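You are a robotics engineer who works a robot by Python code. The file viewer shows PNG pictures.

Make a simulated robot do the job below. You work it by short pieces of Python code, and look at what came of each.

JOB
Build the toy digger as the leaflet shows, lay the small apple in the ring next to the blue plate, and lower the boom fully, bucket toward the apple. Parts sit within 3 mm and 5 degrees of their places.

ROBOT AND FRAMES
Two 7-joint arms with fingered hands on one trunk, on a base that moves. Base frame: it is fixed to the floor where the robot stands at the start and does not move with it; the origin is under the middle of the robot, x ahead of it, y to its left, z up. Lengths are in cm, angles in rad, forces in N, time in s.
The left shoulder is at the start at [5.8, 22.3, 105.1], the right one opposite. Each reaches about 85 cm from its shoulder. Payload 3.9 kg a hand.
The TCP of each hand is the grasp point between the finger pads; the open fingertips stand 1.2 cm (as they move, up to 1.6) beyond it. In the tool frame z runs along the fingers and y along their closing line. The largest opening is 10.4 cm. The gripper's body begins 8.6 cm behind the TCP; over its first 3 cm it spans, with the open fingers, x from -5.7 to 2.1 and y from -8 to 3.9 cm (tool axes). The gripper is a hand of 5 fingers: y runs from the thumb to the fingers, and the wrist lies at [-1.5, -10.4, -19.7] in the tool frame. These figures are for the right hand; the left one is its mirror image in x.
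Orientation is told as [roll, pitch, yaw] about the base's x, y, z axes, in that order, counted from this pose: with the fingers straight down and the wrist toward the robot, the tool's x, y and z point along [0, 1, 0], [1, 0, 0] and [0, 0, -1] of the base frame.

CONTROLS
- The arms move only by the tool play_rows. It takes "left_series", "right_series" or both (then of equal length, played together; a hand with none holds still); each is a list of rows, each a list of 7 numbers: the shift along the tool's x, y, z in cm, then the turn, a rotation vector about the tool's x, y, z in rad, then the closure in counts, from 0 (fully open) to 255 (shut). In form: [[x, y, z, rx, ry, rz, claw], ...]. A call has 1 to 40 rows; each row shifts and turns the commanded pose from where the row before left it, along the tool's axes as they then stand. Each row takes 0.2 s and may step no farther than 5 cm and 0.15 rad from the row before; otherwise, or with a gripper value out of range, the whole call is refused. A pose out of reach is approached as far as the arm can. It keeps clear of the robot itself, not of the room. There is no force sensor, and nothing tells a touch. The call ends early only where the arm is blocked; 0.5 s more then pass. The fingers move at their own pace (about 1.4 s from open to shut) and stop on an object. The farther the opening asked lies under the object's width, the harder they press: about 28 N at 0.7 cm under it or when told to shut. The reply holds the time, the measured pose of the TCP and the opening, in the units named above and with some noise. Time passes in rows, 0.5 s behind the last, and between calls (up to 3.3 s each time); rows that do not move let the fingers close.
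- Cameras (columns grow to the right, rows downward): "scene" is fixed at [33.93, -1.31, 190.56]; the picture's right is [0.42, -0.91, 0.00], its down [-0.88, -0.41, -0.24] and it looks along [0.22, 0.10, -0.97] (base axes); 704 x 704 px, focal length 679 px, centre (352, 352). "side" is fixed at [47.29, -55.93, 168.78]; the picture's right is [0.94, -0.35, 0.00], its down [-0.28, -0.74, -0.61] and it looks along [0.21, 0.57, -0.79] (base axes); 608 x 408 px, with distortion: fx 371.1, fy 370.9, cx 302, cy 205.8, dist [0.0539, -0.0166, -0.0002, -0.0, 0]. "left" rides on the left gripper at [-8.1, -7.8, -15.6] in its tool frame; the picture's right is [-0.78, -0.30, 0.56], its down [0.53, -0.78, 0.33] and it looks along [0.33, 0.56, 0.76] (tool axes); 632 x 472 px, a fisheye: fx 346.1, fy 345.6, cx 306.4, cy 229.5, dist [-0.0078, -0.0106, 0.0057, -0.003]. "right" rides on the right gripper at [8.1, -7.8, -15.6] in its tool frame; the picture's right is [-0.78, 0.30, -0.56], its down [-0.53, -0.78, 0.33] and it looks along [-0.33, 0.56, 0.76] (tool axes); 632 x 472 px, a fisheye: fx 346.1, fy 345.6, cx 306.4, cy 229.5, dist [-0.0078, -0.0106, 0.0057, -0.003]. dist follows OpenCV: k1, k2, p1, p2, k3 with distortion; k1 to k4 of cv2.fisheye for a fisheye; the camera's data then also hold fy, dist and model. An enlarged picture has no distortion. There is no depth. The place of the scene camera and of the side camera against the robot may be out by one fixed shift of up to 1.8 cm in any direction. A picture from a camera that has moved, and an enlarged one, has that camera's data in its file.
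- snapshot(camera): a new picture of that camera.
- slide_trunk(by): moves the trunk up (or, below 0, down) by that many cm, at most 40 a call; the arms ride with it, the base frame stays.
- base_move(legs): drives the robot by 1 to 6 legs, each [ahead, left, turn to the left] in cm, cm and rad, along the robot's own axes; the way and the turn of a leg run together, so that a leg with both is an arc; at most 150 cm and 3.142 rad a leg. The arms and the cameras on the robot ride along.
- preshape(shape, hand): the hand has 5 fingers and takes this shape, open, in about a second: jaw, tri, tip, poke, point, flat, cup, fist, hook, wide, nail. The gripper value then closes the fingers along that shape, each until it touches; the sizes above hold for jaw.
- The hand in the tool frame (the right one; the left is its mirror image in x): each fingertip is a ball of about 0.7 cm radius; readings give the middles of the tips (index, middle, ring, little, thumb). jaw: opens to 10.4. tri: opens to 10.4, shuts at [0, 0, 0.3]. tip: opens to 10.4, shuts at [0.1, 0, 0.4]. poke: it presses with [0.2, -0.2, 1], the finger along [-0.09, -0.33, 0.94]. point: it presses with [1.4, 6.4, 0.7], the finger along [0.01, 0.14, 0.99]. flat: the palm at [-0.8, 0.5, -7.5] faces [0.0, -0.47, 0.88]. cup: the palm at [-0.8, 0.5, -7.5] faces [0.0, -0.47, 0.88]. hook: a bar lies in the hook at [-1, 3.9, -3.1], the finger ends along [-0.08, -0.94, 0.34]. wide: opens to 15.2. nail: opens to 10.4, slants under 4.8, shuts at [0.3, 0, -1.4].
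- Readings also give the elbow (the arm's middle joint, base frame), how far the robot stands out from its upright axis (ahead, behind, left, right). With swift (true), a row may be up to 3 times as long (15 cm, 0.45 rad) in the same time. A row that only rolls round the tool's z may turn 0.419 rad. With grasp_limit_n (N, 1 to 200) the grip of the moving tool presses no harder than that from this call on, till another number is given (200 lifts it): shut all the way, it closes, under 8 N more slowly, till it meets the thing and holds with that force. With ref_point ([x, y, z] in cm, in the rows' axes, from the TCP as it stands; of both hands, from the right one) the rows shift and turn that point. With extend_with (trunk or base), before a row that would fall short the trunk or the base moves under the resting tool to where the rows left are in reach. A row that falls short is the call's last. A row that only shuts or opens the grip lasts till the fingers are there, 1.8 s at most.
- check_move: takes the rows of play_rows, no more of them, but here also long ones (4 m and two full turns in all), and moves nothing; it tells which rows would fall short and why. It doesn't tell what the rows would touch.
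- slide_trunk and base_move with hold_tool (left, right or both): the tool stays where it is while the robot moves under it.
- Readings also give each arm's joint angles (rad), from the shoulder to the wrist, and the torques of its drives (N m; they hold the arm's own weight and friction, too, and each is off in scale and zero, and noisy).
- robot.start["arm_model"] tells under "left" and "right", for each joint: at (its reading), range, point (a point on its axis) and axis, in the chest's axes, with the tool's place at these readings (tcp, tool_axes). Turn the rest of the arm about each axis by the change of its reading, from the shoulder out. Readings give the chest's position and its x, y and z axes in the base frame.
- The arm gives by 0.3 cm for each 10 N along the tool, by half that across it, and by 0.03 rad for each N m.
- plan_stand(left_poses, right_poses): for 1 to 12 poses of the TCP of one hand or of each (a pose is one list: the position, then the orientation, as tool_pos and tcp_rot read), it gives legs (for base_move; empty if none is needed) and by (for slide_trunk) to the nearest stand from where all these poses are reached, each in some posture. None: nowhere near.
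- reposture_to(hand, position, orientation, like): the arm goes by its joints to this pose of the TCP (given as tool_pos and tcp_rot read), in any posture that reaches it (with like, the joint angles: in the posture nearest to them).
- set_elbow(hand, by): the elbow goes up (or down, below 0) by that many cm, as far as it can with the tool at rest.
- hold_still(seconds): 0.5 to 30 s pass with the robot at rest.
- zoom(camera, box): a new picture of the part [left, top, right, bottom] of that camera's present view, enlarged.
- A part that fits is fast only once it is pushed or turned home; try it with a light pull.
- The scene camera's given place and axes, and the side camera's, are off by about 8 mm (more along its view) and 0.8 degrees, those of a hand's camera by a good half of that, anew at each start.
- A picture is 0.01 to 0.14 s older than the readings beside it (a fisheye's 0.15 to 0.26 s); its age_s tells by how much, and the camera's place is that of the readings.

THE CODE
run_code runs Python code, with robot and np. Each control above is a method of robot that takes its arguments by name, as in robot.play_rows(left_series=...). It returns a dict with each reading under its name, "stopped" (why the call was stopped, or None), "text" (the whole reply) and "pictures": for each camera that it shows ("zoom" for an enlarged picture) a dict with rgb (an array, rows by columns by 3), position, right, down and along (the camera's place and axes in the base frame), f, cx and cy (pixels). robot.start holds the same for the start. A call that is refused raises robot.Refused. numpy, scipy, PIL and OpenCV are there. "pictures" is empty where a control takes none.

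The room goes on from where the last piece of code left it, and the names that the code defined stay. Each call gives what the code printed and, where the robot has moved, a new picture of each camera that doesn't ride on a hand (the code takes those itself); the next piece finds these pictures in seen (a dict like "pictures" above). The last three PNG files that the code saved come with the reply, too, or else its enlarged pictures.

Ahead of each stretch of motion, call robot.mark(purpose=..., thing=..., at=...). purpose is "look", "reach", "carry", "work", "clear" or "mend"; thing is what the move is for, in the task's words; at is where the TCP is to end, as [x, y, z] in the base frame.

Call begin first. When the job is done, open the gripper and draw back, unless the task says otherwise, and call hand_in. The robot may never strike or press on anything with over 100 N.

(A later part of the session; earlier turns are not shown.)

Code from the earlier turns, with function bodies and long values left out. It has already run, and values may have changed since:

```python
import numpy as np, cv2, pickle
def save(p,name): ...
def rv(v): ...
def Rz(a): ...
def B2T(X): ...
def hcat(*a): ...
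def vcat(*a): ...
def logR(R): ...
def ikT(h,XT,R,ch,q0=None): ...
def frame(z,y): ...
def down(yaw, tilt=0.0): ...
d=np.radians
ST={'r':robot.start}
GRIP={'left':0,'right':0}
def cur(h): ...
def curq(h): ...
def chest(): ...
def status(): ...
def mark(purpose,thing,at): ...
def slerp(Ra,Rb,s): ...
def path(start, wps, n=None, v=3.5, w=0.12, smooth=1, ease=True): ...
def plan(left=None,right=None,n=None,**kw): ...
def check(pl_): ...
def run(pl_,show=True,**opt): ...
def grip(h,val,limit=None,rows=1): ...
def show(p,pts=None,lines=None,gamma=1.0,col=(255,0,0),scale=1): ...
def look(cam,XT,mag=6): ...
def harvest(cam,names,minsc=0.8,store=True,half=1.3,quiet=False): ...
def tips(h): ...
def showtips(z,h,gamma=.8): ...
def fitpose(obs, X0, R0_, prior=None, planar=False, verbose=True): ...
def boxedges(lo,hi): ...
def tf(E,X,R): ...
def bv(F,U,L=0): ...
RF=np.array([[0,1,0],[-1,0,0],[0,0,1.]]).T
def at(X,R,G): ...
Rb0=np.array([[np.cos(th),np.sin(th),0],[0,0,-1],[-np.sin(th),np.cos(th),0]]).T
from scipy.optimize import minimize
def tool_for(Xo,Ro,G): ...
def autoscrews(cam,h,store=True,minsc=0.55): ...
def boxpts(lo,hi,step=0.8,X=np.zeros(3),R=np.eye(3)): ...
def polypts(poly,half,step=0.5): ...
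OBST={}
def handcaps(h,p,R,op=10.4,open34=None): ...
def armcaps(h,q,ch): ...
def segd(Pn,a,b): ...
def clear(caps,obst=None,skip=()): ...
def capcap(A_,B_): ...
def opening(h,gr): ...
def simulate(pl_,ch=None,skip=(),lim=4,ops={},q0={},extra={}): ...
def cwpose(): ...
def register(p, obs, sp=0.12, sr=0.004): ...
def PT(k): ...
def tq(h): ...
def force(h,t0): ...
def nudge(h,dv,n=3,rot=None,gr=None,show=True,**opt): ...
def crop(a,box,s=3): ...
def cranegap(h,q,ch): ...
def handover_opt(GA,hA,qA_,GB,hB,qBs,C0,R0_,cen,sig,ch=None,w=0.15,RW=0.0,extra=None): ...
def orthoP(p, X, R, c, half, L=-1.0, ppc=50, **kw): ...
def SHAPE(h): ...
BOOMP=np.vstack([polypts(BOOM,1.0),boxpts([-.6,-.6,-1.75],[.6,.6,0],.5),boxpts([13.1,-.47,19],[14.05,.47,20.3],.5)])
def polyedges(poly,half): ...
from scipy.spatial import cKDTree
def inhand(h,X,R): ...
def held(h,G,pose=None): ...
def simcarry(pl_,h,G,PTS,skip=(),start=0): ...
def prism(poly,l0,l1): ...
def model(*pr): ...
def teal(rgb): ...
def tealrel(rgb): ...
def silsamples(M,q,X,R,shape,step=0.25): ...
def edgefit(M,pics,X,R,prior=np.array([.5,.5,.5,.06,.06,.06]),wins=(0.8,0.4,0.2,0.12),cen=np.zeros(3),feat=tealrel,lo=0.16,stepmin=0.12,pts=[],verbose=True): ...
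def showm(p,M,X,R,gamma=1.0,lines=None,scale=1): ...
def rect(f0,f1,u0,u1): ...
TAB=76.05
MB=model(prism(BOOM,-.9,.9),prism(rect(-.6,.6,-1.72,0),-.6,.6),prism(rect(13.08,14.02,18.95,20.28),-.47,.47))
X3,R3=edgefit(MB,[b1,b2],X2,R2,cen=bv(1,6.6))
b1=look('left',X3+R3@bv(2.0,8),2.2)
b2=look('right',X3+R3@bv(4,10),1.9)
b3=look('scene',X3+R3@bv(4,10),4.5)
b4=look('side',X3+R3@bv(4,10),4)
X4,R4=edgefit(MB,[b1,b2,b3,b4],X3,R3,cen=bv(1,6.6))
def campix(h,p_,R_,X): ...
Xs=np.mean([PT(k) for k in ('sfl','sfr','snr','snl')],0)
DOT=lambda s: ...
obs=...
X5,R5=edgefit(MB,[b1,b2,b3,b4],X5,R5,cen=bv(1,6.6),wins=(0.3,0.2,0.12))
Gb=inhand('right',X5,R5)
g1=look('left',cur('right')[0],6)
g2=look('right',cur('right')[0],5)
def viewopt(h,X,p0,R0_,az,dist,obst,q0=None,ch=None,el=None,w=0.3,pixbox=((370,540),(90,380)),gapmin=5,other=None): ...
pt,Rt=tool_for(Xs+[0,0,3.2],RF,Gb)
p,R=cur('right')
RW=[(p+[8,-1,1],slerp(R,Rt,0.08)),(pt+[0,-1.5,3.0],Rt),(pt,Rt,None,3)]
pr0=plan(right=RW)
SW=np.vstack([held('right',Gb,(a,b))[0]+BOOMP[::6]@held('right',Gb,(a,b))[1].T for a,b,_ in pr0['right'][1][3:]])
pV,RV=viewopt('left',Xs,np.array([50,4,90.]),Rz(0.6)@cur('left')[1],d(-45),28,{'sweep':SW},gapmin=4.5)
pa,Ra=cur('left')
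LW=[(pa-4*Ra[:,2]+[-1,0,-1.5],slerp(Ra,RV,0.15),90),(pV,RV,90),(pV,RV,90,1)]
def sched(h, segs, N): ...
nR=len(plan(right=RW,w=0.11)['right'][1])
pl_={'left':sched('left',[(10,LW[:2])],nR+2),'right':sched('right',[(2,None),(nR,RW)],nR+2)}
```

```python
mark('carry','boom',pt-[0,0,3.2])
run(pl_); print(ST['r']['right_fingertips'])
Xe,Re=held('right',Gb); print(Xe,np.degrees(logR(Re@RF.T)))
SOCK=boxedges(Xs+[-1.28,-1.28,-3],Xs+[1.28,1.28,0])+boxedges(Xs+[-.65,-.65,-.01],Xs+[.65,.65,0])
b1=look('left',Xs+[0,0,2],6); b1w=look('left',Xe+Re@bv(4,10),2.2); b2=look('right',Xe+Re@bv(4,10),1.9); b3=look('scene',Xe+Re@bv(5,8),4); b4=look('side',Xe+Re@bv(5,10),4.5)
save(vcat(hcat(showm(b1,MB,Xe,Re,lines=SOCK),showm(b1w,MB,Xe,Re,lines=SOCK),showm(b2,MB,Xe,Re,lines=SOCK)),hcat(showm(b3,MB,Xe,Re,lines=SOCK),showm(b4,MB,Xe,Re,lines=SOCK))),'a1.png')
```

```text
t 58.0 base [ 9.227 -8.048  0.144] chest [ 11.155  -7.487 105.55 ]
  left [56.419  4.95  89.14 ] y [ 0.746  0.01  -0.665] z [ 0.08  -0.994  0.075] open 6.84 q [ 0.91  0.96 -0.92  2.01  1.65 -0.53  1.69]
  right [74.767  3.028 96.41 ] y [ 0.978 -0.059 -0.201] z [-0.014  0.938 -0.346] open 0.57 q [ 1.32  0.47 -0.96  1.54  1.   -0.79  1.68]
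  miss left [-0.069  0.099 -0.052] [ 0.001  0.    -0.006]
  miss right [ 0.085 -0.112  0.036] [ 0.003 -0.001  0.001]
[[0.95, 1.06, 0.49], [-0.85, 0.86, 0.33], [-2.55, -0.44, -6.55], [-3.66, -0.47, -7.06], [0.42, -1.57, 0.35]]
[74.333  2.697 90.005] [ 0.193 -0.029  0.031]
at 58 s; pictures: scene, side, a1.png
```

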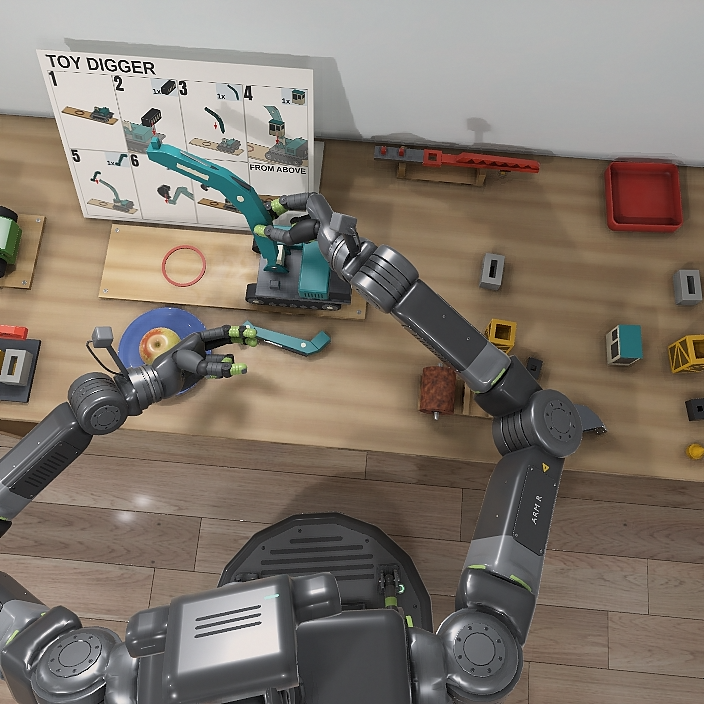

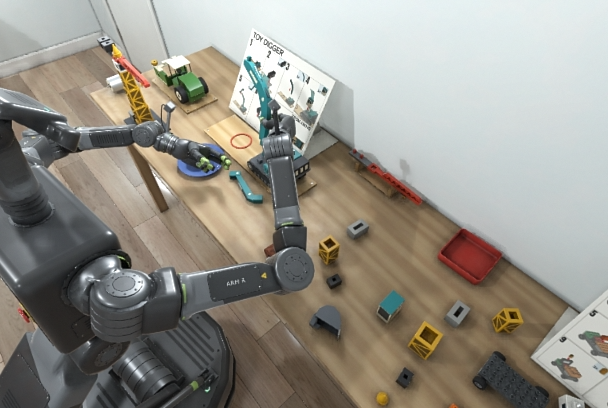

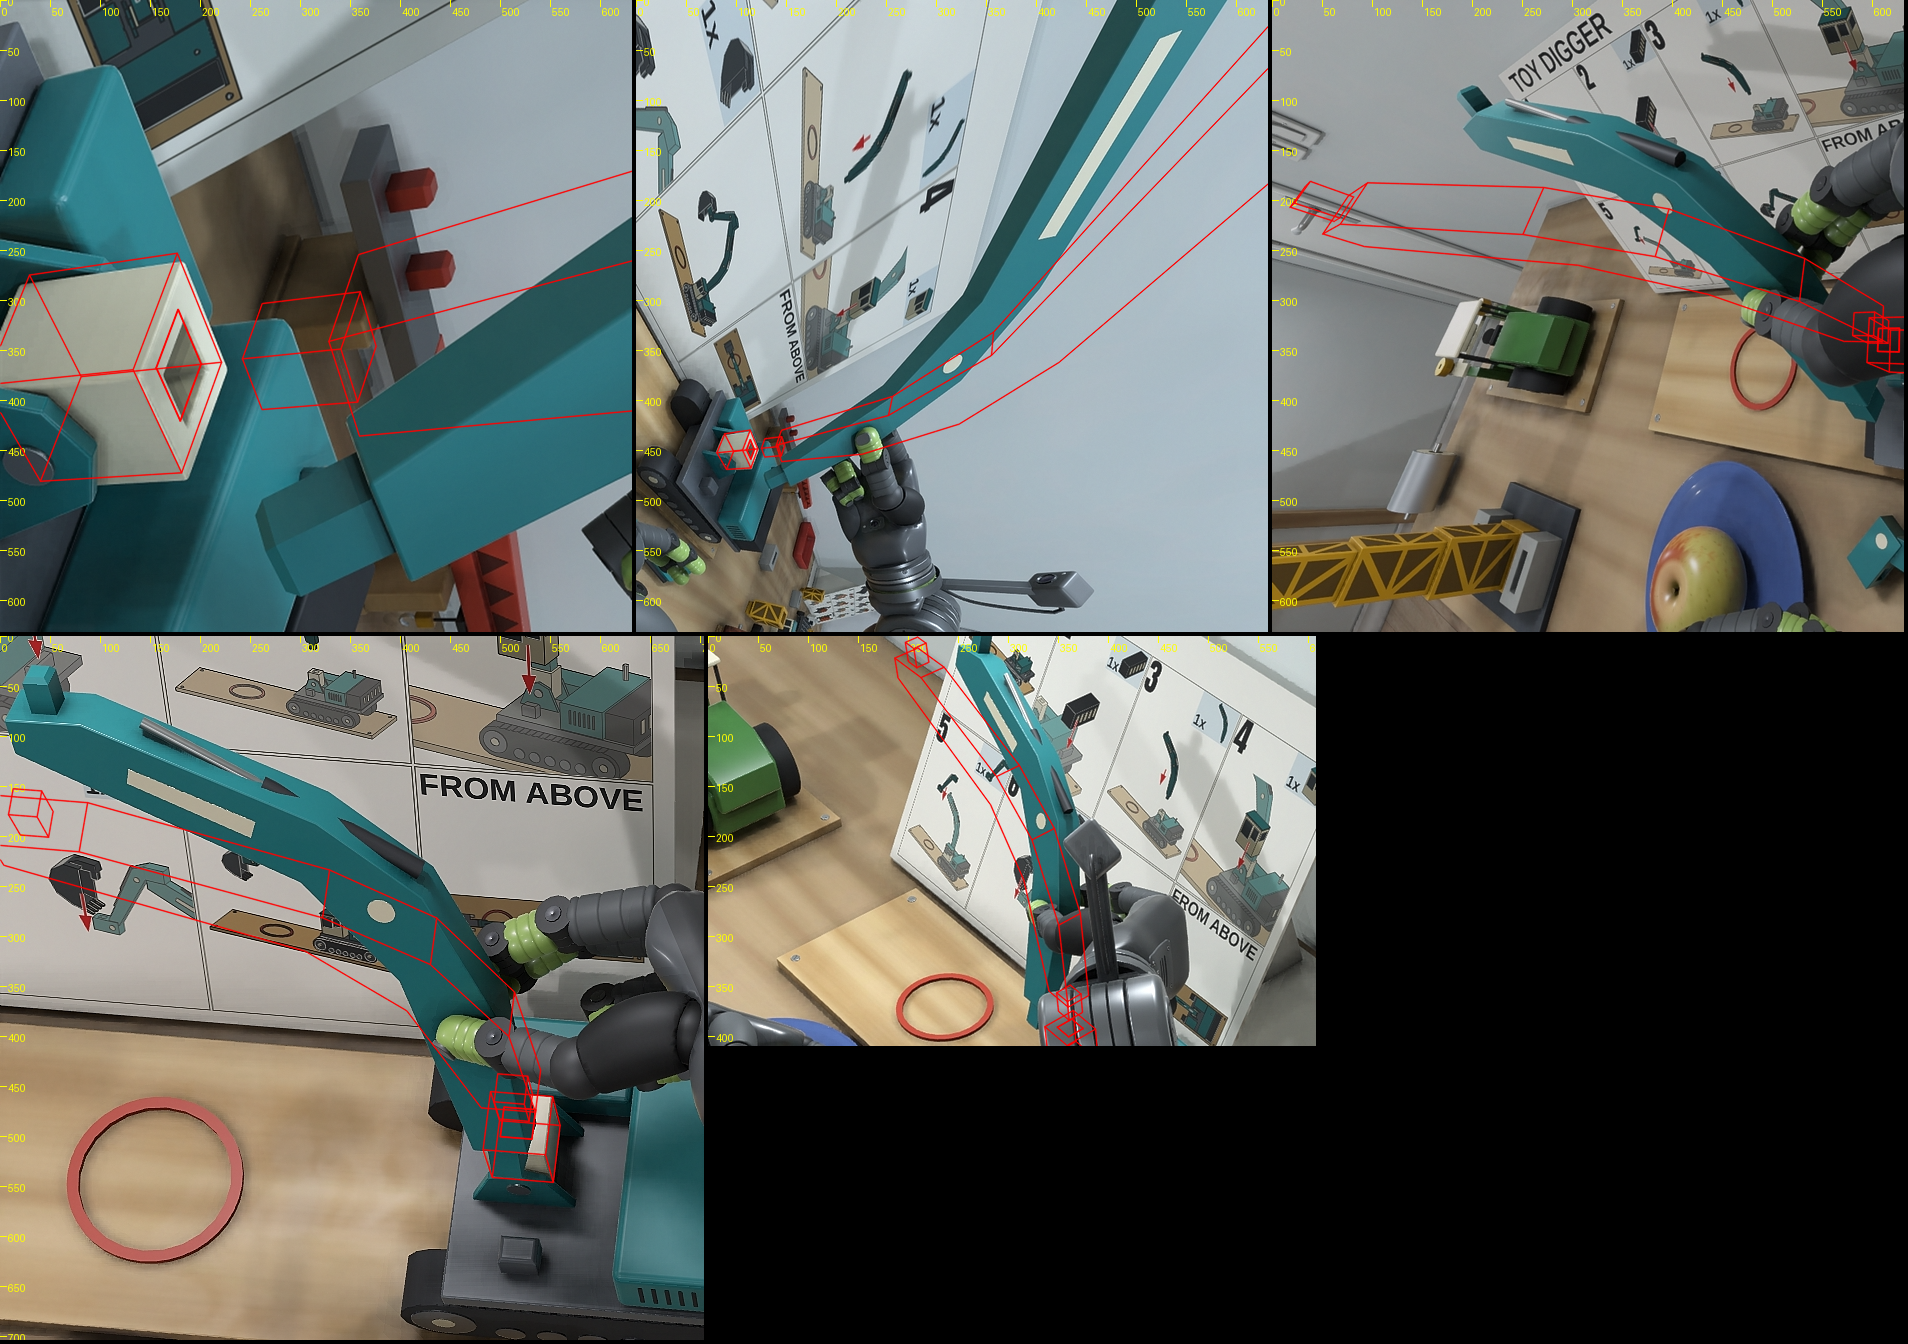

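```python
obs=[(b1w,DOT(1),(953-636,363)),(b2,DOT(1),(1662-1272,203)),(b3,DOT(1),(381,910-636)),(b4,DOT(1),(1041-708,821-636)),
(b3,bv(6.75,15.38,.92),(256,822-636)),(b3,bv(7.06,14.68,.92),(251,838-636)),(b3,bv(11.07,16.68,.92),(128,786-636)),(b3,bv(10.87,17.3,.92),(127,769-636)),
(b1,bv(-1.08,0,.9),(411,581)),(b1,bv(1.08,0,-.9),(352,413)),(b1,bv(1.08,0,.9),(361,473))]
X5,R5=fitpose(obs,Xe,Re)
X5,R5=edgefit(MB,[b1,b1w,b2,b3,b4],X5,R5,cen=bv(1,6.6),wins=(0.3,0.2,0.12))
print('tips in boom frame',(tips('right')-X5)@R5); print(inhand('right',X5,R5),X5,np.degrees(logR(R5@RF.T)))
save(vcat(hcat(showm(b1,MB,X5,R5,lines=SOCK),showm(b2,MB,X5,R5,lines=SOCK)),hcat(showm(b3,MB,X5,R5,lines=SOCK),showtips(look('scene',cur('right')[0],6),'right'))),'a1.png')
```

```text
resid cm [('left', 0.24), ('right', 0.43), ('scene', 0.05), ('side', 0.15), ('scene', 0.11), ('scene', 0.05), ('scene', 0.05), ('scene', 0.04), ('left', 0.11), ('left', 0.02), ('left', 0.15)]
sd [0.097 0.09  0.034 0.011 0.013 0.018]
fit shift [-0.195  0.207  0.054] turn deg [-0.018  0.823 -1.007] [('left', 44, 0.015), ('left', 177, 0.068), ('right', 56, 0.162), ('scene', 198, 0.04), ('side', 177, 0.032)]
   sd [0.008 0.009 0.011] [0.102 0.132 0.118]
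tips in boom frame [[ 1.011 -1.33   7.38 ]
 [ 0.477 -1.524  5.653]
 [-6.655 -0.603  5.197]
 [-7.383 -0.812  4.238]
 [ 0.653  1.123  6.345]]
(array([-6.013, -1.849,  1.045]), array([[ 0.205,  0.217,  0.954],
       [ 0.043, -0.976,  0.212],
       [ 0.978, -0.003, -0.21 ]])) [71.689  2.067 90.908] [-8.144 23.873 -5.915]
at 58 s; pictures: a1.png
```

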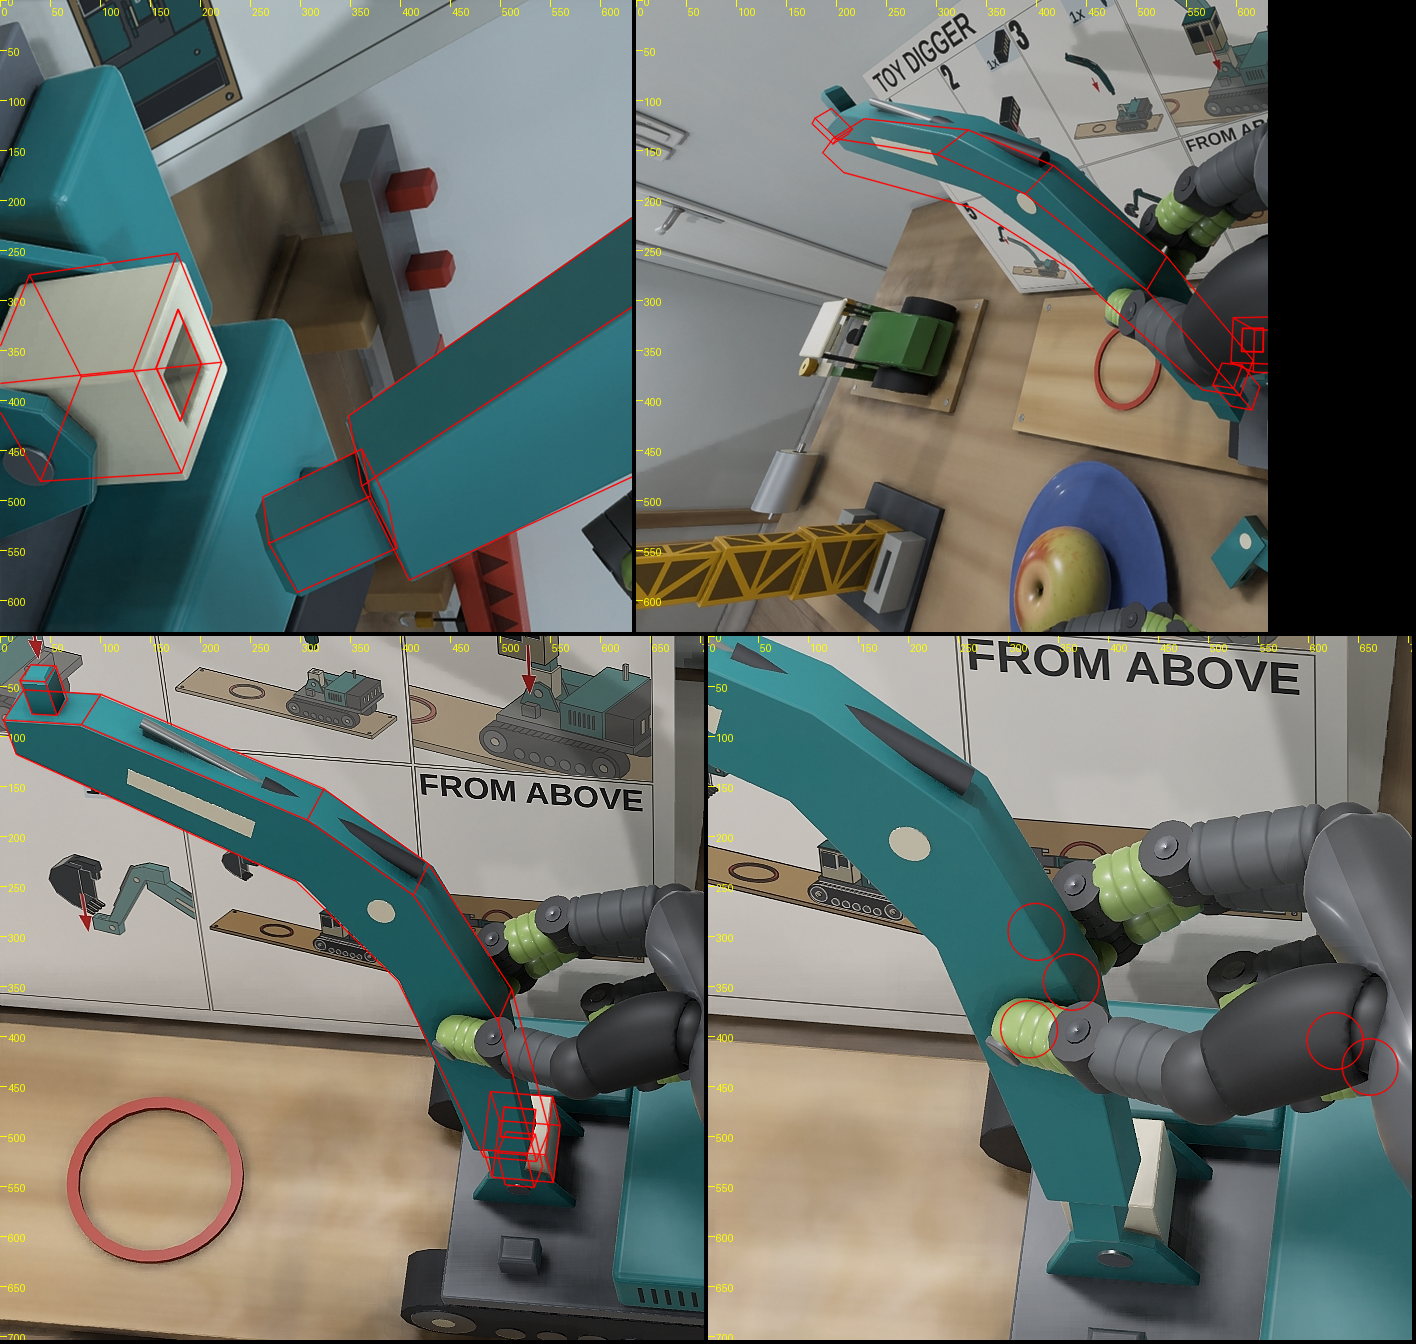

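```python
mark('mend','boom',cur('right')[0])
grip('right',225,rows=4)
def boomviews(X,R):
    return [look('left',X+R@bv(0,-1),5),look('left',X+R@bv(4,10),2.2),look('right',X+R@bv(4,10),1.9),look('scene',X+R@bv(5,8),4),look('side',X+R@bv(5,10),4.5)]
def sheet(V,M,X,R,lines=None,name='a1.png',gamma=1.0):
    I=[showm(v,M,X,R,lines=lines,gamma=gamma) for v in V]; k=(len(I)+1)//2; save(vcat(hcat(*I[:k]),hcat(*I[k:])),name)
V=boomviews(X5,R5); sheet(V,MB,X5,R5,SOCK); status()
```

```text
grip right open 1.19 [[0.91, 1.44, 0.4], [-0.85, 1.45, 0.39], [-2.46, -0.77, -5.63], [-3.67, -0.77, -6.31], [0.0, -1.45, 0.26]]
t 59.7 base [ 9.227 -8.048  0.144] chest [ 11.155  -7.487 105.55 ]
  left [56.419  4.95  89.14 ] y [ 0.746  0.01  -0.665] z [ 0.08  -0.994  0.075] open 6.84 q [ 0.91  0.96 -0.92  2.01  1.65 -0.53  1.69]
  right [74.767  3.028 96.41 ] y [ 0.978 -0.059 -0.201] z [-0.014  0.938 -0.346] open 1.19 q [ 1.32  0.48 -0.96  1.54  1.   -0.79  1.68]
at 60 s; pictures: scene, side, a1.png
```

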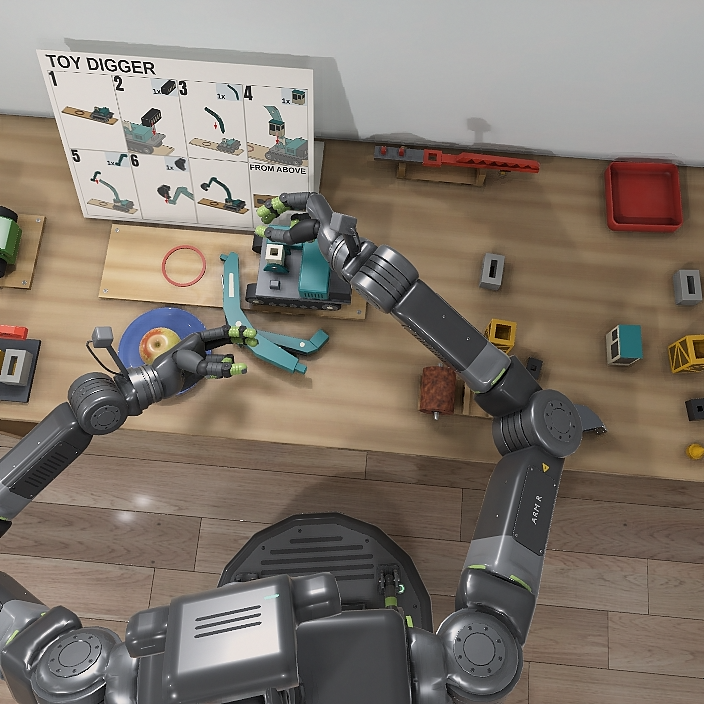

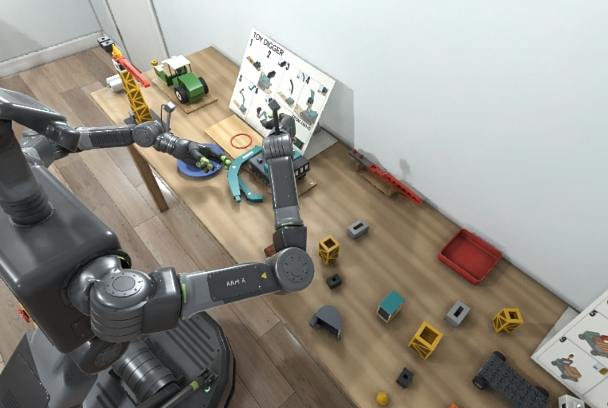

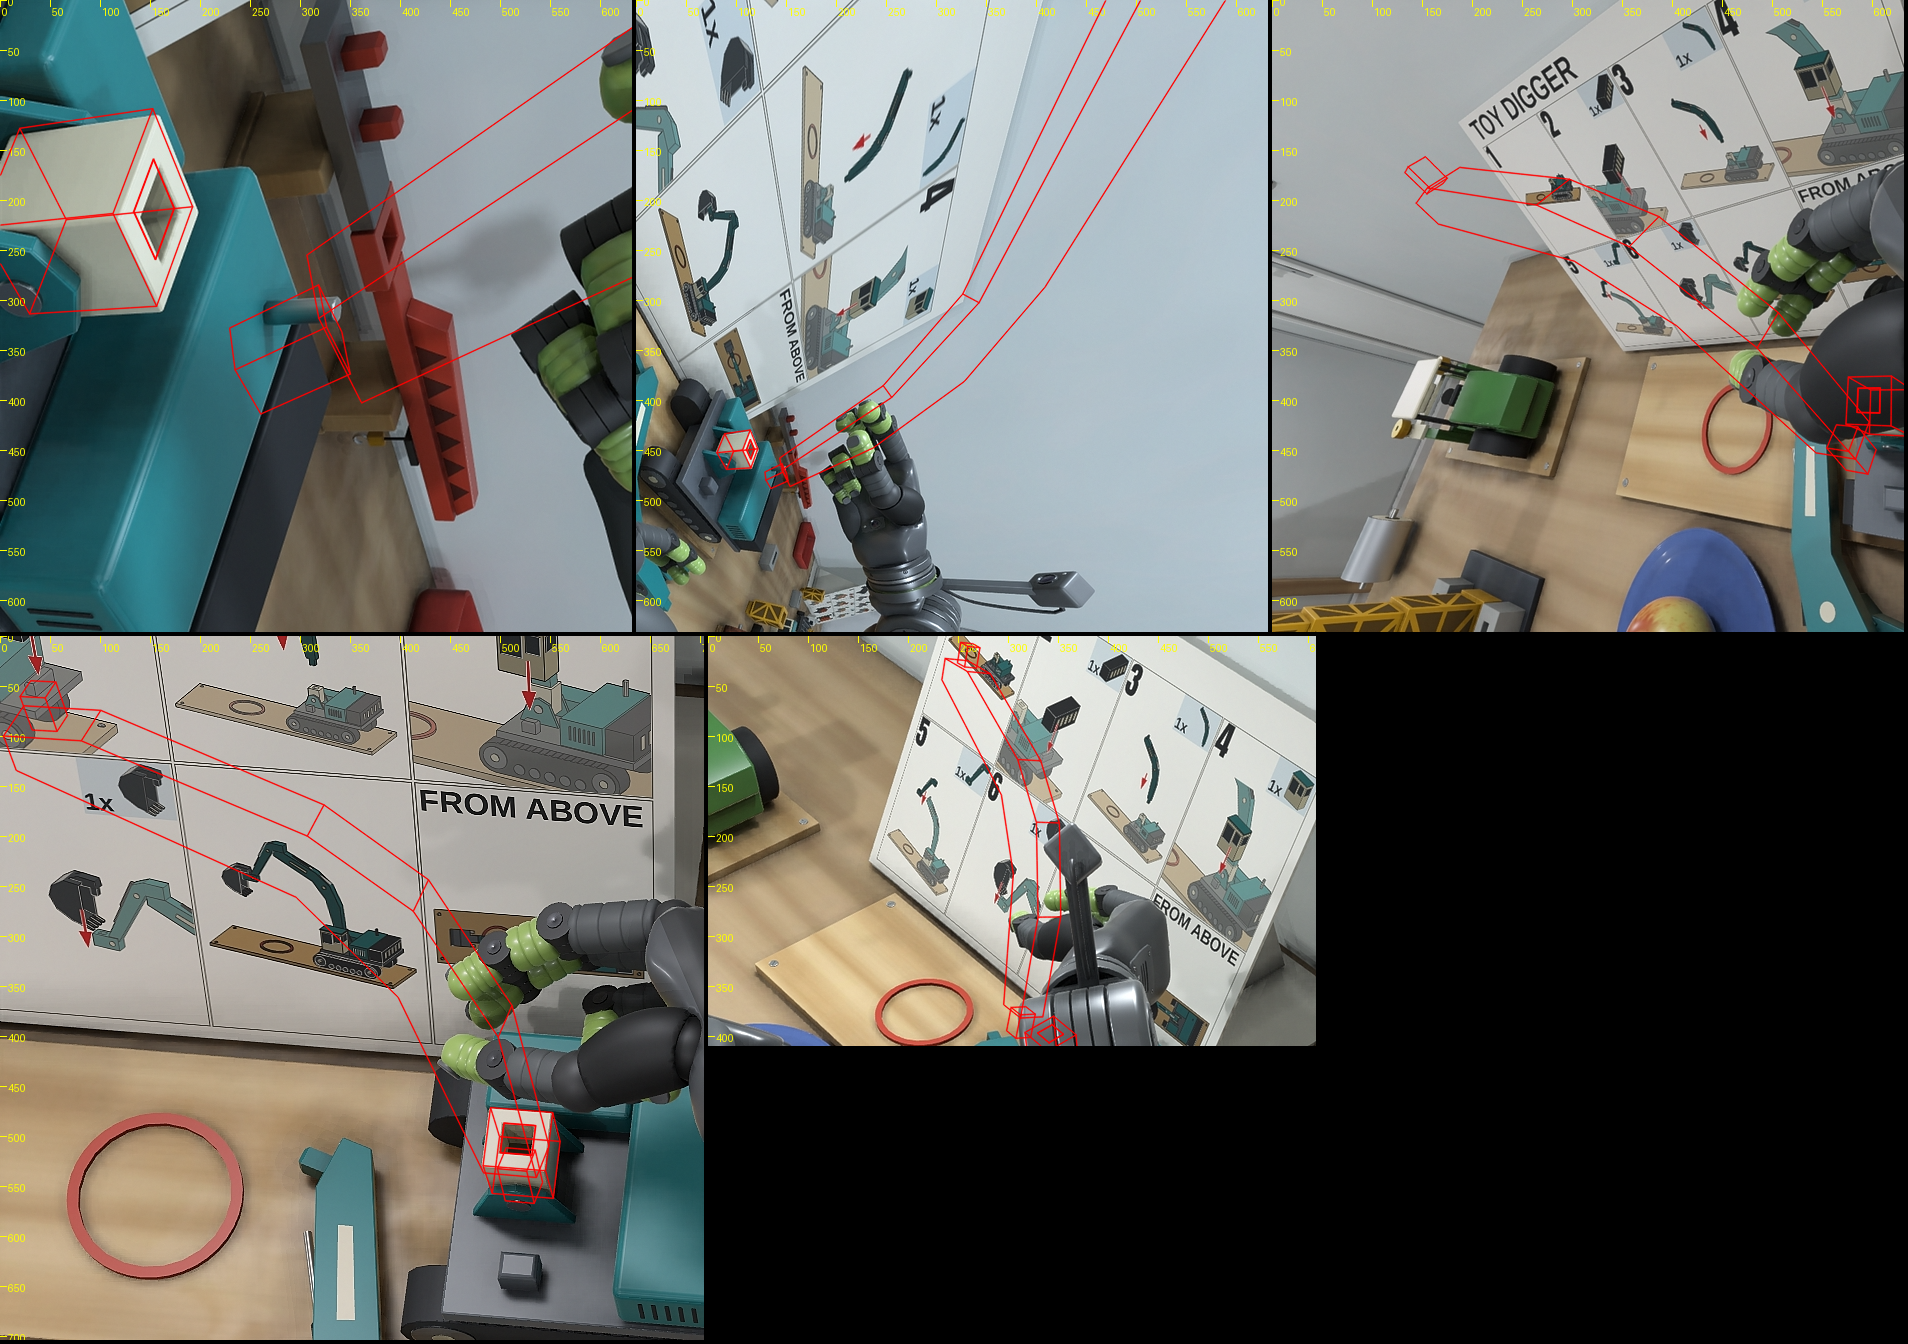

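```python
c0=np.array([65,5,78.5])
f1=look('scene',c0,4.5); f2=look('side',c0,5); f3=look('right',c0,2.2); f4=look('left',c0+[3,2,0],2.2)
save(vcat(hcat(show(f1),show(f3)),hcat(show(f2,scale=1.2),show(f4))),'a1.png')
```

```text
at 60 s; pictures: a1.png
```

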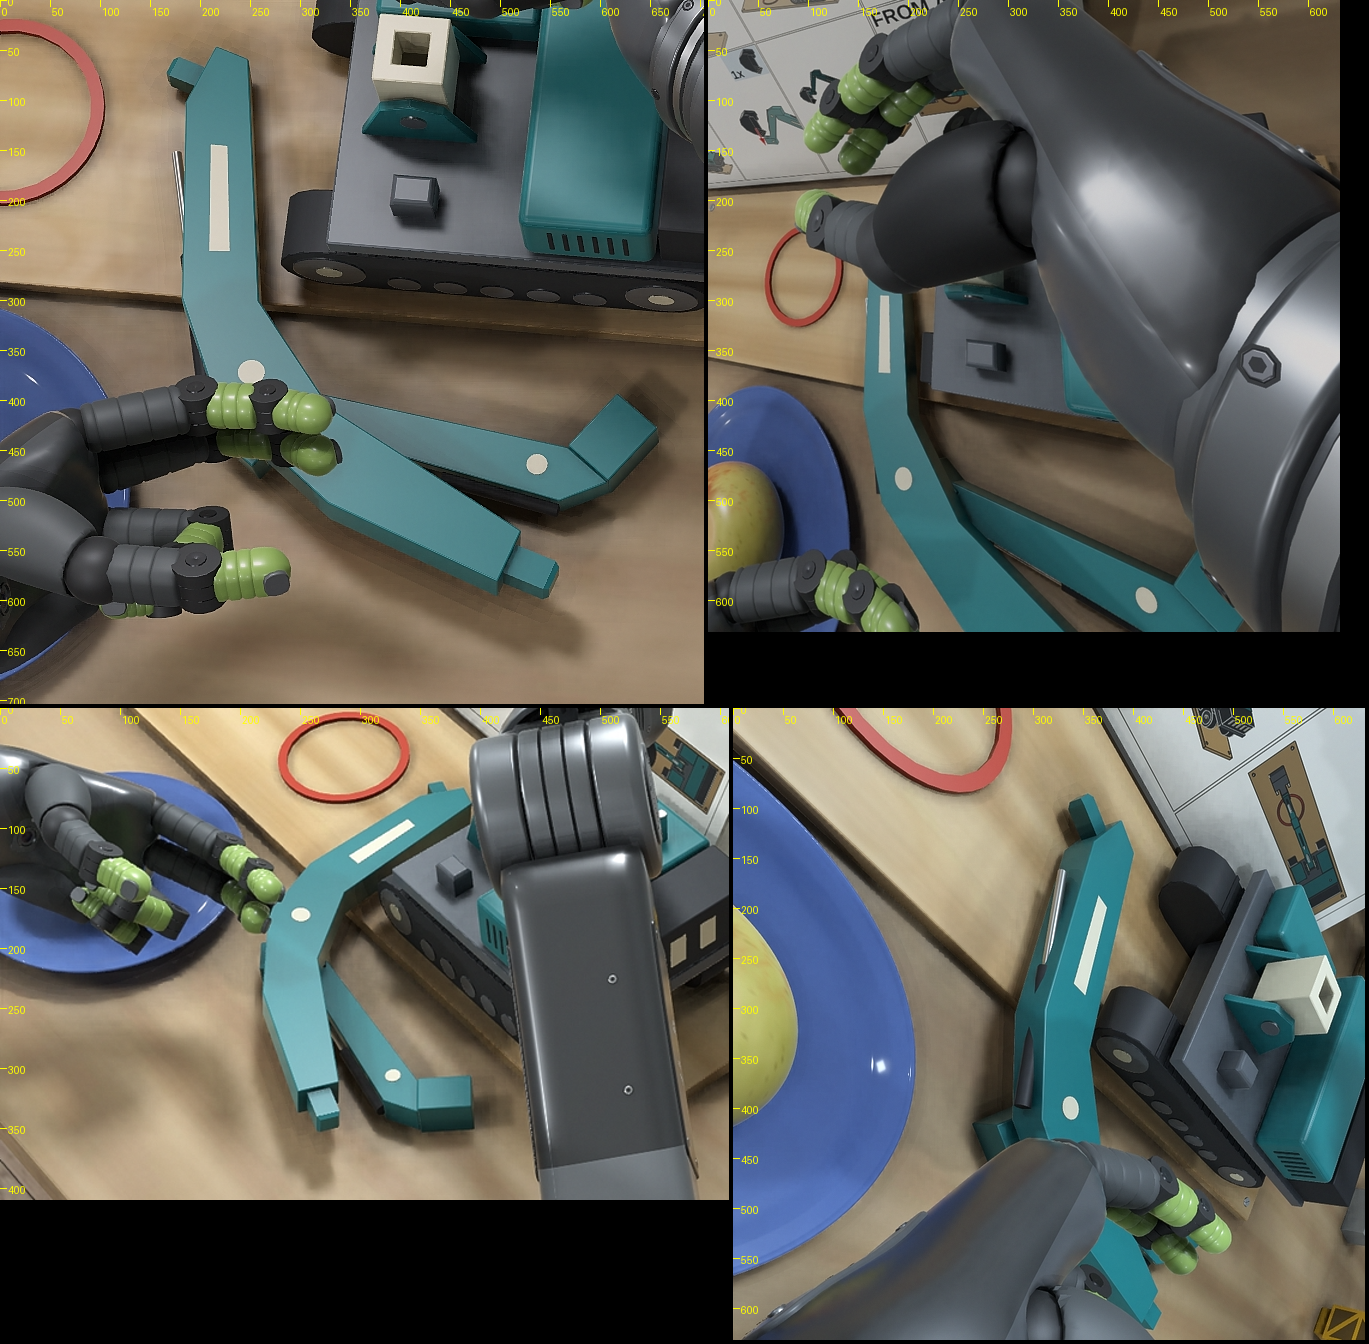

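```python
obs=[(f1,DOT(-1),(251,372)),(f3,DOT(-1),(903-708,479)),(f2,DOT(-1),(301/1.2,(914-708)/1.2)),(f4,DOT(-1),(1070-733,1107-708)),
(f1,bv(1.08,0,-.9),(520,530)),(f1,bv(-1.08,0,-.9),(498,583)),(f1,bv(14.92,18.95,-.9),(217,47)),(f1,bv(14.92,17.55,-.9),(249,60)),
(f2,bv(1.08,0,-.9),(338/1.2,(1082-708)/1.2)),(f2,bv(-1.08,0,-.9),(297/1.2,(1091-708)/1.2)),(f4,bv(14.92,18.95,-.9),(1123-733,821-708))]
X5,R5=fitpose(obs,np.array([56,0,80.]),Rz(d(-65))@Rb0)
X6,R6=edgefit(MB,[f1,f2],X5,R5,cen=bv(3,11),wins=(0.3,0.2,0.12),pts=obs[:4]); print(X6,R6)
sheet([f1,f3,f2,f4],MB,X6,R6)
harvest('scene',['d2'],store=False)
for nm,m in (('foot',bv(0,0)),('dot',bv(2.85,11.78)),('tip',bv(14,18.3))): print(nm,X6+R6@m)
from shapely.geometry import Polygon
```

```text
resid cm [('scene', 0.07), ('right', 0.23), ('side', 0.06), ('left', 0.08), ('scene', 0.09), ('scene', 0.04), ('scene', 0.05), ('scene', 0.06), ('side', 0.03), ('side', 0.01), ('left', 0.08)]
sd [0.024 0.032 0.063 0.01  0.007 0.002]
fit shift [ 0.136  0.089 -0.126] turn deg [0.927 0.96  0.067] [('scene', 211, 0.022), ('side', 189, 0.049)]
   sd [0.013 0.011 0.025] [0.292 0.193 0.048]
[57.257 -1.885 78.763] [[ 0.946 -0.131  0.296]
 [-0.284  0.103  0.953]
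 [-0.156 -0.986  0.06 ]]
scene d2 score 0.99 off [0.075 0.192 0.   ]
foot [57.257 -1.885 78.763]
dot [63.443  8.535 79.028]
tip [75.922 11.582 77.683]
Traceback (most recent call last):
  File "code68", line 10, in <module>
    from shapely.geometry import Polygon
ModuleNotFoundError: No module named 'shapely'
at 60 s; pictures: a1.png
```

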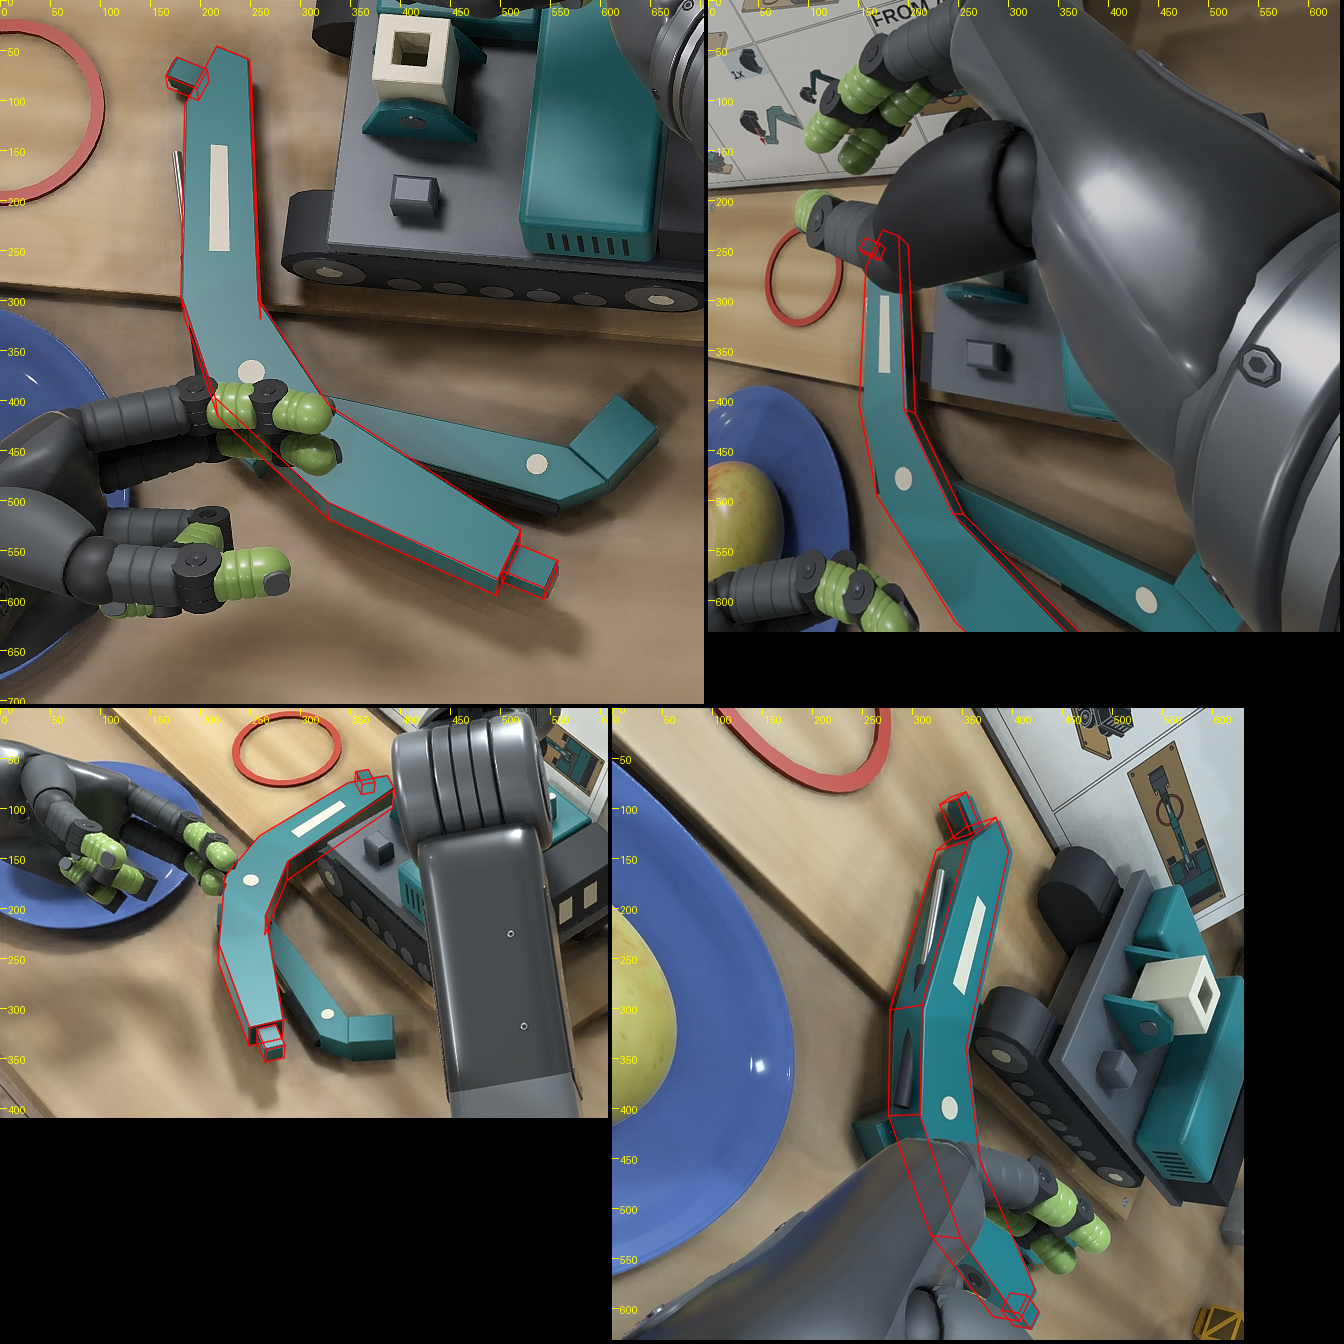

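```python
GL2=(bv(2.22,10.6,-0.65),frame(bv(0,0,1),bv(np.cos(d(29)),-np.sin(d(29)))))
GR2=(bv(0.57,5.0,0.35),frame(bv(0,0,-1),bv(np.cos(d(9)),-np.sin(d(9)))))
pL,RL=at(X6,R6,GL2); RL=slerp(RL,frame([0,0,-1],RL[:,1]),0.35); print(pL,RL)
ch=chest()
qLp,e,m,el=ikT('left',pL,RL,ch,curq('left')); print('left pick',qLp,e,m,el)
print(clear(handcaps('left',pL,RL,5.0)+armcaps('left',qLp,ch)))
for G_ in (GR2,(GR2[0],GR2[1]@Rz(np.pi))):
  for q0 in (curq('right'),[1,.6,-.8,1.8,0,-1,-1],[1.5,.8,-1.5,1.8,2,-1,-1.5]):
    q,e,m,el=ikT('right',*at(Xs,RF,G_),ch,q0); print('ins',q.round(2),round(e,2),round(m,2),el.round(0))
```

```text
[62.583  7.522 79.696] [[ 0.719  0.69  -0.086]
 [ 0.695 -0.716  0.067]
 [-0.015 -0.108 -0.994]]
left pick [ 1.38   0.57  -1.191  1.605  1.282 -1.215  0.006] 0.00013722931003154487 0.7922188893556537 [36.095 34.936 95.522]
{'crane': (np.float64(4.238930129053259), 'fore'), 'leaflet': (np.float64(15.95542305666147), 'middle'), 'digger': (np.float64(0.5163550241582282), 'middle'), 'tower1': (np.float64(35.89905766719947), 'index'), 'tower2': (np.float64(68.09941186455008), 'index'), 'roller': (np.float64(26.284803158123736), 'index'), 'apple': (np.float64(7.13671761401794), 'thumb'), 'smallblack': (np.float64(43.52432997077251), 'index'), 'cw': (np.float64(10.111651326625214), 'index'), 'table': (np.float64(1.6737225311773472), 'middletip')}
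ins [ 0.77 -0.4   0.35  1.96 -0.08 -1.29  3.  ] 59.41 0.0 [ 35. -14.  81.]
ins [ 0.98  0.26 -0.91  1.74 -0.05 -0.76 -0.9 ] 0.0 0.66 [ 43. -32.  84.]
ins [ 1.26  0.4  -1.28  1.74 -0.13 -0.79 -0.44] 0.0 0.77 [ 47. -36.  91.]
ins [ 1.04 -0.34 -0.95  0.93 -1.17 -1.74  2.86] 0.0 0.06 [ 40. -13.  86.]
ins [ 1.61 -0.29 -2.02  0.93  0.24 -2.01 -2.87] 0.1 0.0 [ 47. -14. 100.]
ins [ 1.64 -0.31 -2.07  0.93  0.31 -2.   -2.84] 0.0 0.01 [ 47. -13. 101.]
at 60 s; pictures: none, as the robot has not moved
```

```python
qRi=ikT('right',*at(Xs,RF,GR2),ch,[1.26,.4,-1.28,1.74,-.13,-.79,-.44])[0]
Gb=(RL.T@(X6-pL),RL.T@R6); GL2a=(-Gb[1].T@Gb[0],Gb[1].T)
TREE=cKDTree(np.vstack(list(OBST.values())))
def ex(X,R):
    W=X+BOOMP[::8]@R.T; return 0.1*max(0,86-W[:,2].min())**2+0.1*max(0,6-TREE.query(W)[0].min())**2+2*R[2,1]**2+0.1*max(0,38-W[:,0].min())**2
best=[]
for roll in (0,60,110):
    R0h=rv([0,-d(roll),0])@np.array([[1,0,0],[0,-1,0],[0,0,-1.]]).T if False else rv([0,d(roll),0])@np.array([[1,0,0],[0,-1,0],[0,0,-1.]]).T
    qb0=ikT('right',*at(np.array([55,-8,100.])-R0h@bv(1.5,8),R0h,GR2),ch,[1.5,.8,-1.2,1.8,1.2,-1,0])[0]
    print(roll); best.append(handover_opt(GL2a,'left',qLp,GR2,'right',[qb0*0.2+qRi*0.8,qRi*.5+curq('right')*.5],np.array([55,-8,100.]),R0h,bv(1.5,8),np.array([3,6,3.]),extra=ex))
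```

```text
0
C [ 61.853  -8.    105.595] F [ 0.185  0.078 -0.98 ] L [ 0.051 -0.996 -0.07 ] U [-0.981 -0.037 -0.188] crane 6.259597814505288
left [ 1.47  0.51 -0.94  1.91  1.35 -1.14  2.42] 0.58 [38. 34. 98.] right [ 1.49  0.85 -0.89  1.73  1.89 -1.12  2.31] 0.69 [ 44. -49. 101.] cost 4.350304409623572
60
C [ 60.355  -7.17  102.756] F [ 0.673  0.056 -0.737] L [ 0.094 -0.996  0.01 ] U [-0.733 -0.076 -0.676] crane 13.891414460380975
left [ 0.87  0.36 -0.6   2.12  0.79 -0.99  1.95] 0.39 [31. 29. 82.] right [ 1.18  0.83 -0.62  2.01  1.45 -1.    2.1 ] 0.5 [ 42. -49.  94.] cost 2.8034063220113112
110
C [ 58.556  -0.361 100.   ] F [ 0.746  0.664 -0.055] L [-0.279  0.237 -0.931] U [-0.604  0.71   0.362] crane 18.543833600822612
left [ 2.34  0.17 -1.78  1.55  1.64 -1.66  1.24] 0.34 [ 38.  23. 123.] right [ 0.8   0.25 -1.23  1.73 -1.64 -1.21 -0.93] 0.65 [ 38. -32.  79.] cost 4.685836664728958
at 60 s; pictures: none, as the robot has not moved
```

```python
Xh,Rh=best[1]; Xh=Xh+[-1.5,0,1.0]
pr_,Rr_=at(Xh,Rh,GR2); print(pr_,Rr_)
BW={'boomlying':X6+BOOMP@R6.T}
pa,Ra=cur('left')
pl_=plan(left=[(pa+[0,-1,2],slerp(Ra,RL,0.3),110),(pL-6*RL[:,2],slerp(Ra,RL,0.9),130),(pL-2.8*RL[:,2],RL,130,2)],right=[(cur('right')[0]+[-2,-7,3],None,150),(pr_-8*Rr_[:,2],Rr_,90)])
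simulate(pl_,extra=BW); check(pl_)
```

```text
[ 60.462  -7.342 106.472] [[ 0.619  0.78  -0.094]
 [ 0.067  0.067  0.996]
 [ 0.783 -0.623 -0.01 ]]
sim left 22 rows err 0.00 margin 0.52 [ 1.49  0.58 -1.26  1.6   1.36 -1.21  0.03] elbow [37. 35. 98.]
sim right 22 rows err 0.00 margin 0.51 [ 1.14  1.09 -0.57  2.01  1.76 -0.94  1.89] elbow [ 36. -55.  97.]
  near: {('left', 'crane'): (0.6, 'fore', 10), ('left', 'digger'): (1.0, 'middle', 21), ('left', 'apple'): (3.5, 'palm', 0), ('left', 'boomlying'): (1.6, 'middletip', 21)} arm-arm (np.float64(13.1), 'index', 'thumbtip', 6)
every row is in reach
left fingertips at the last pose, as now bent (base frame): [[59.6, 26.2, 81.7], [60.3, 27.8, 81.7], [57.3, 31.1, 88.1], [57.8, 32.1, 88.7], [52.5, 30.5, 82.7]]
right fingertips at the last pose, as now bent (base frame): [[63.9, 8.2, 106.4], [62.9, 7.7, 105.0], [63.2, 1.2, 105.1], [62.7, 0.3, 104.2], [61.5, 7.0, 107.4]]
at 60 s; pictures: scene, side
```

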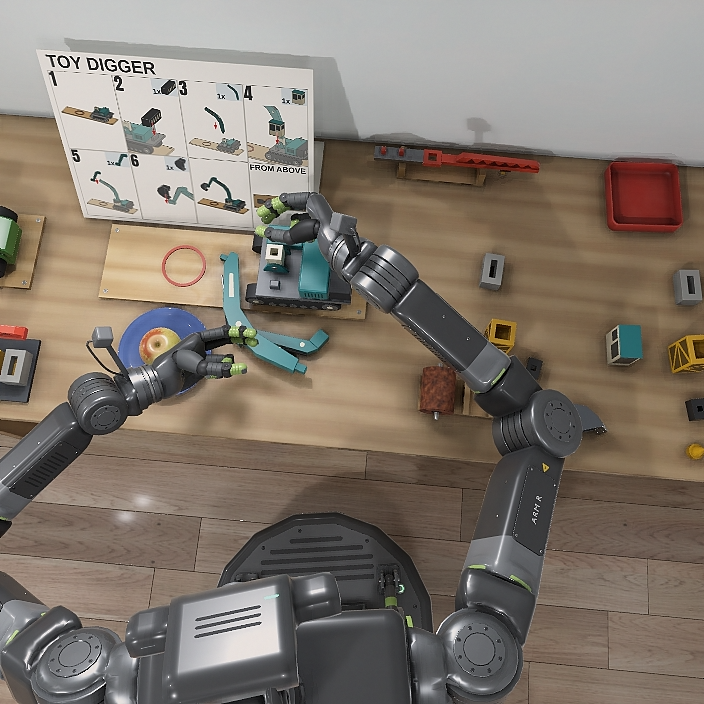

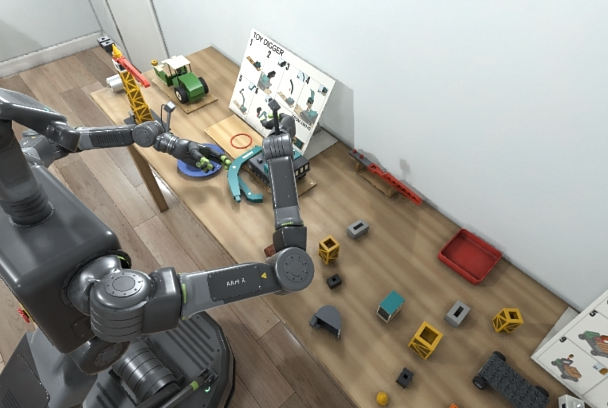

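```python
def wristoff(h): return np.array([1.5 if h=='left' else -1.5,-10.4,-19.7])
def viawrist(h,A_,B_,bulge=(0,0,0),k=4,gr=None):
    w0=A_[0]+A_[1]@wristoff(h); w1=B_[0]+B_[1]@wristoff(h); out=[]
    for s in np.linspace(0,1,k+1)[1:]:
        R_=slerp(A_[1],B_[1],s); out.append((w0*(1-s)+w1*s+np.array(bulge)*4*s*(1-s)-R_@wristoff(h),R_,gr))
    return out
LW=viawrist('left',(pa,Ra),(pL-4.5*RL[:,2]+[-0.5,-0.5,0],RL),bulge=(-1,-3,2),gr=130)+[(pL-2.8*RL[:,2],RL,130,2)]
print([w[0] for w in LW])
pl_=plan(left=LW,right=[(cur('right')[0]+[-2,-7,3],None,150),(pr_-8*Rr_[:,2],Rr_,90)])
simulate(pl_,extra=BW)
```

```text
[array([54.002, -0.339, 89.101]), array([53.758, -1.241, 87.324]), array([56.536,  1.551, 85.263]), array([62.468,  6.719, 84.17 ]), array([62.822,  7.334, 82.48 ])]
sim left 22 rows err 0.00 margin 0.51 [ 1.5   0.58 -1.27  1.6   1.37 -1.2   0.03] elbow [37. 35. 99.]
sim right 22 rows err 0.00 margin 0.51 [ 1.14  1.09 -0.57  2.01  1.76 -0.94  1.89] elbow [ 36. -55.  97.]
  near: {('left', 'crane'): (3.1, 'fore', 21), ('left', 'digger'): (1.0, 'middle', 21), ('left', 'apple'): (3.7, 'palm', 0), ('left', 'boomlying'): (1.6, 'middletip', 21)} arm-arm (np.float64(13.6), 'palm', 'thumbtip', 10)
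at 60 s; pictures: none, as the robot has not moved
```

```python
mark('mend','boom',pL)
run(pl_); print(B2T(ST['r']['left_elbow']),ST['r']['left_fingertips'])
g1=look('left',pL,2.5); g2=look('side',pL,6); g3=look('scene',pL,6); g4=look('right',pL,4)
sheet([g1,g3,g2,g4],MB,X6,R6)
X7,R7=edgefit(MB,[g1],X6,R6,cen=GL2[0],wins=(0.4,0.2,0.12),prior=np.array([.3,.3,.1,.01,.01,.01]))
```

```text
t 65.5 base [ 9.227 -8.048  0.144] chest [ 11.219  -7.66  105.43 ]
  left [62.748  7.176 82.51 ] y [ 0.692 -0.712 -0.116] z [-0.092  0.072 -0.993] open 5.13 q [ 1.48  0.58 -1.24  1.61  1.35 -1.23  0.04]
  right [ 61.017 -15.235 106.48 ] y [ 0.779  0.066 -0.624] z [-0.092  0.996 -0.009] open 6.83 q [ 1.18  1.11 -0.61  2.02  1.76 -0.91  1.91]
  miss left [-0.074 -0.158  0.03 ] [0.005 0.006 0.005]
  miss right [-0.198  0.071 -0.075] [ 0.001  0.002 -0.002]
[36.987 35.203 98.27 ] [[-0.92, 3.2, 0.42], [0.9, 3.18, 0.44], [2.52, -0.67, -5.46], [3.63, -0.87, -6.13], [0.02, -3.34, 0.35]]
fit shift [ 0.119  0.015 -0.417] turn deg [-4.872 -0.222 -1.144] [('left', 95, 0.013)]
   sd [0.031 0.046 0.083] [0.97  0.67  0.328]
at 66 s; pictures: scene, side, a1.png
```

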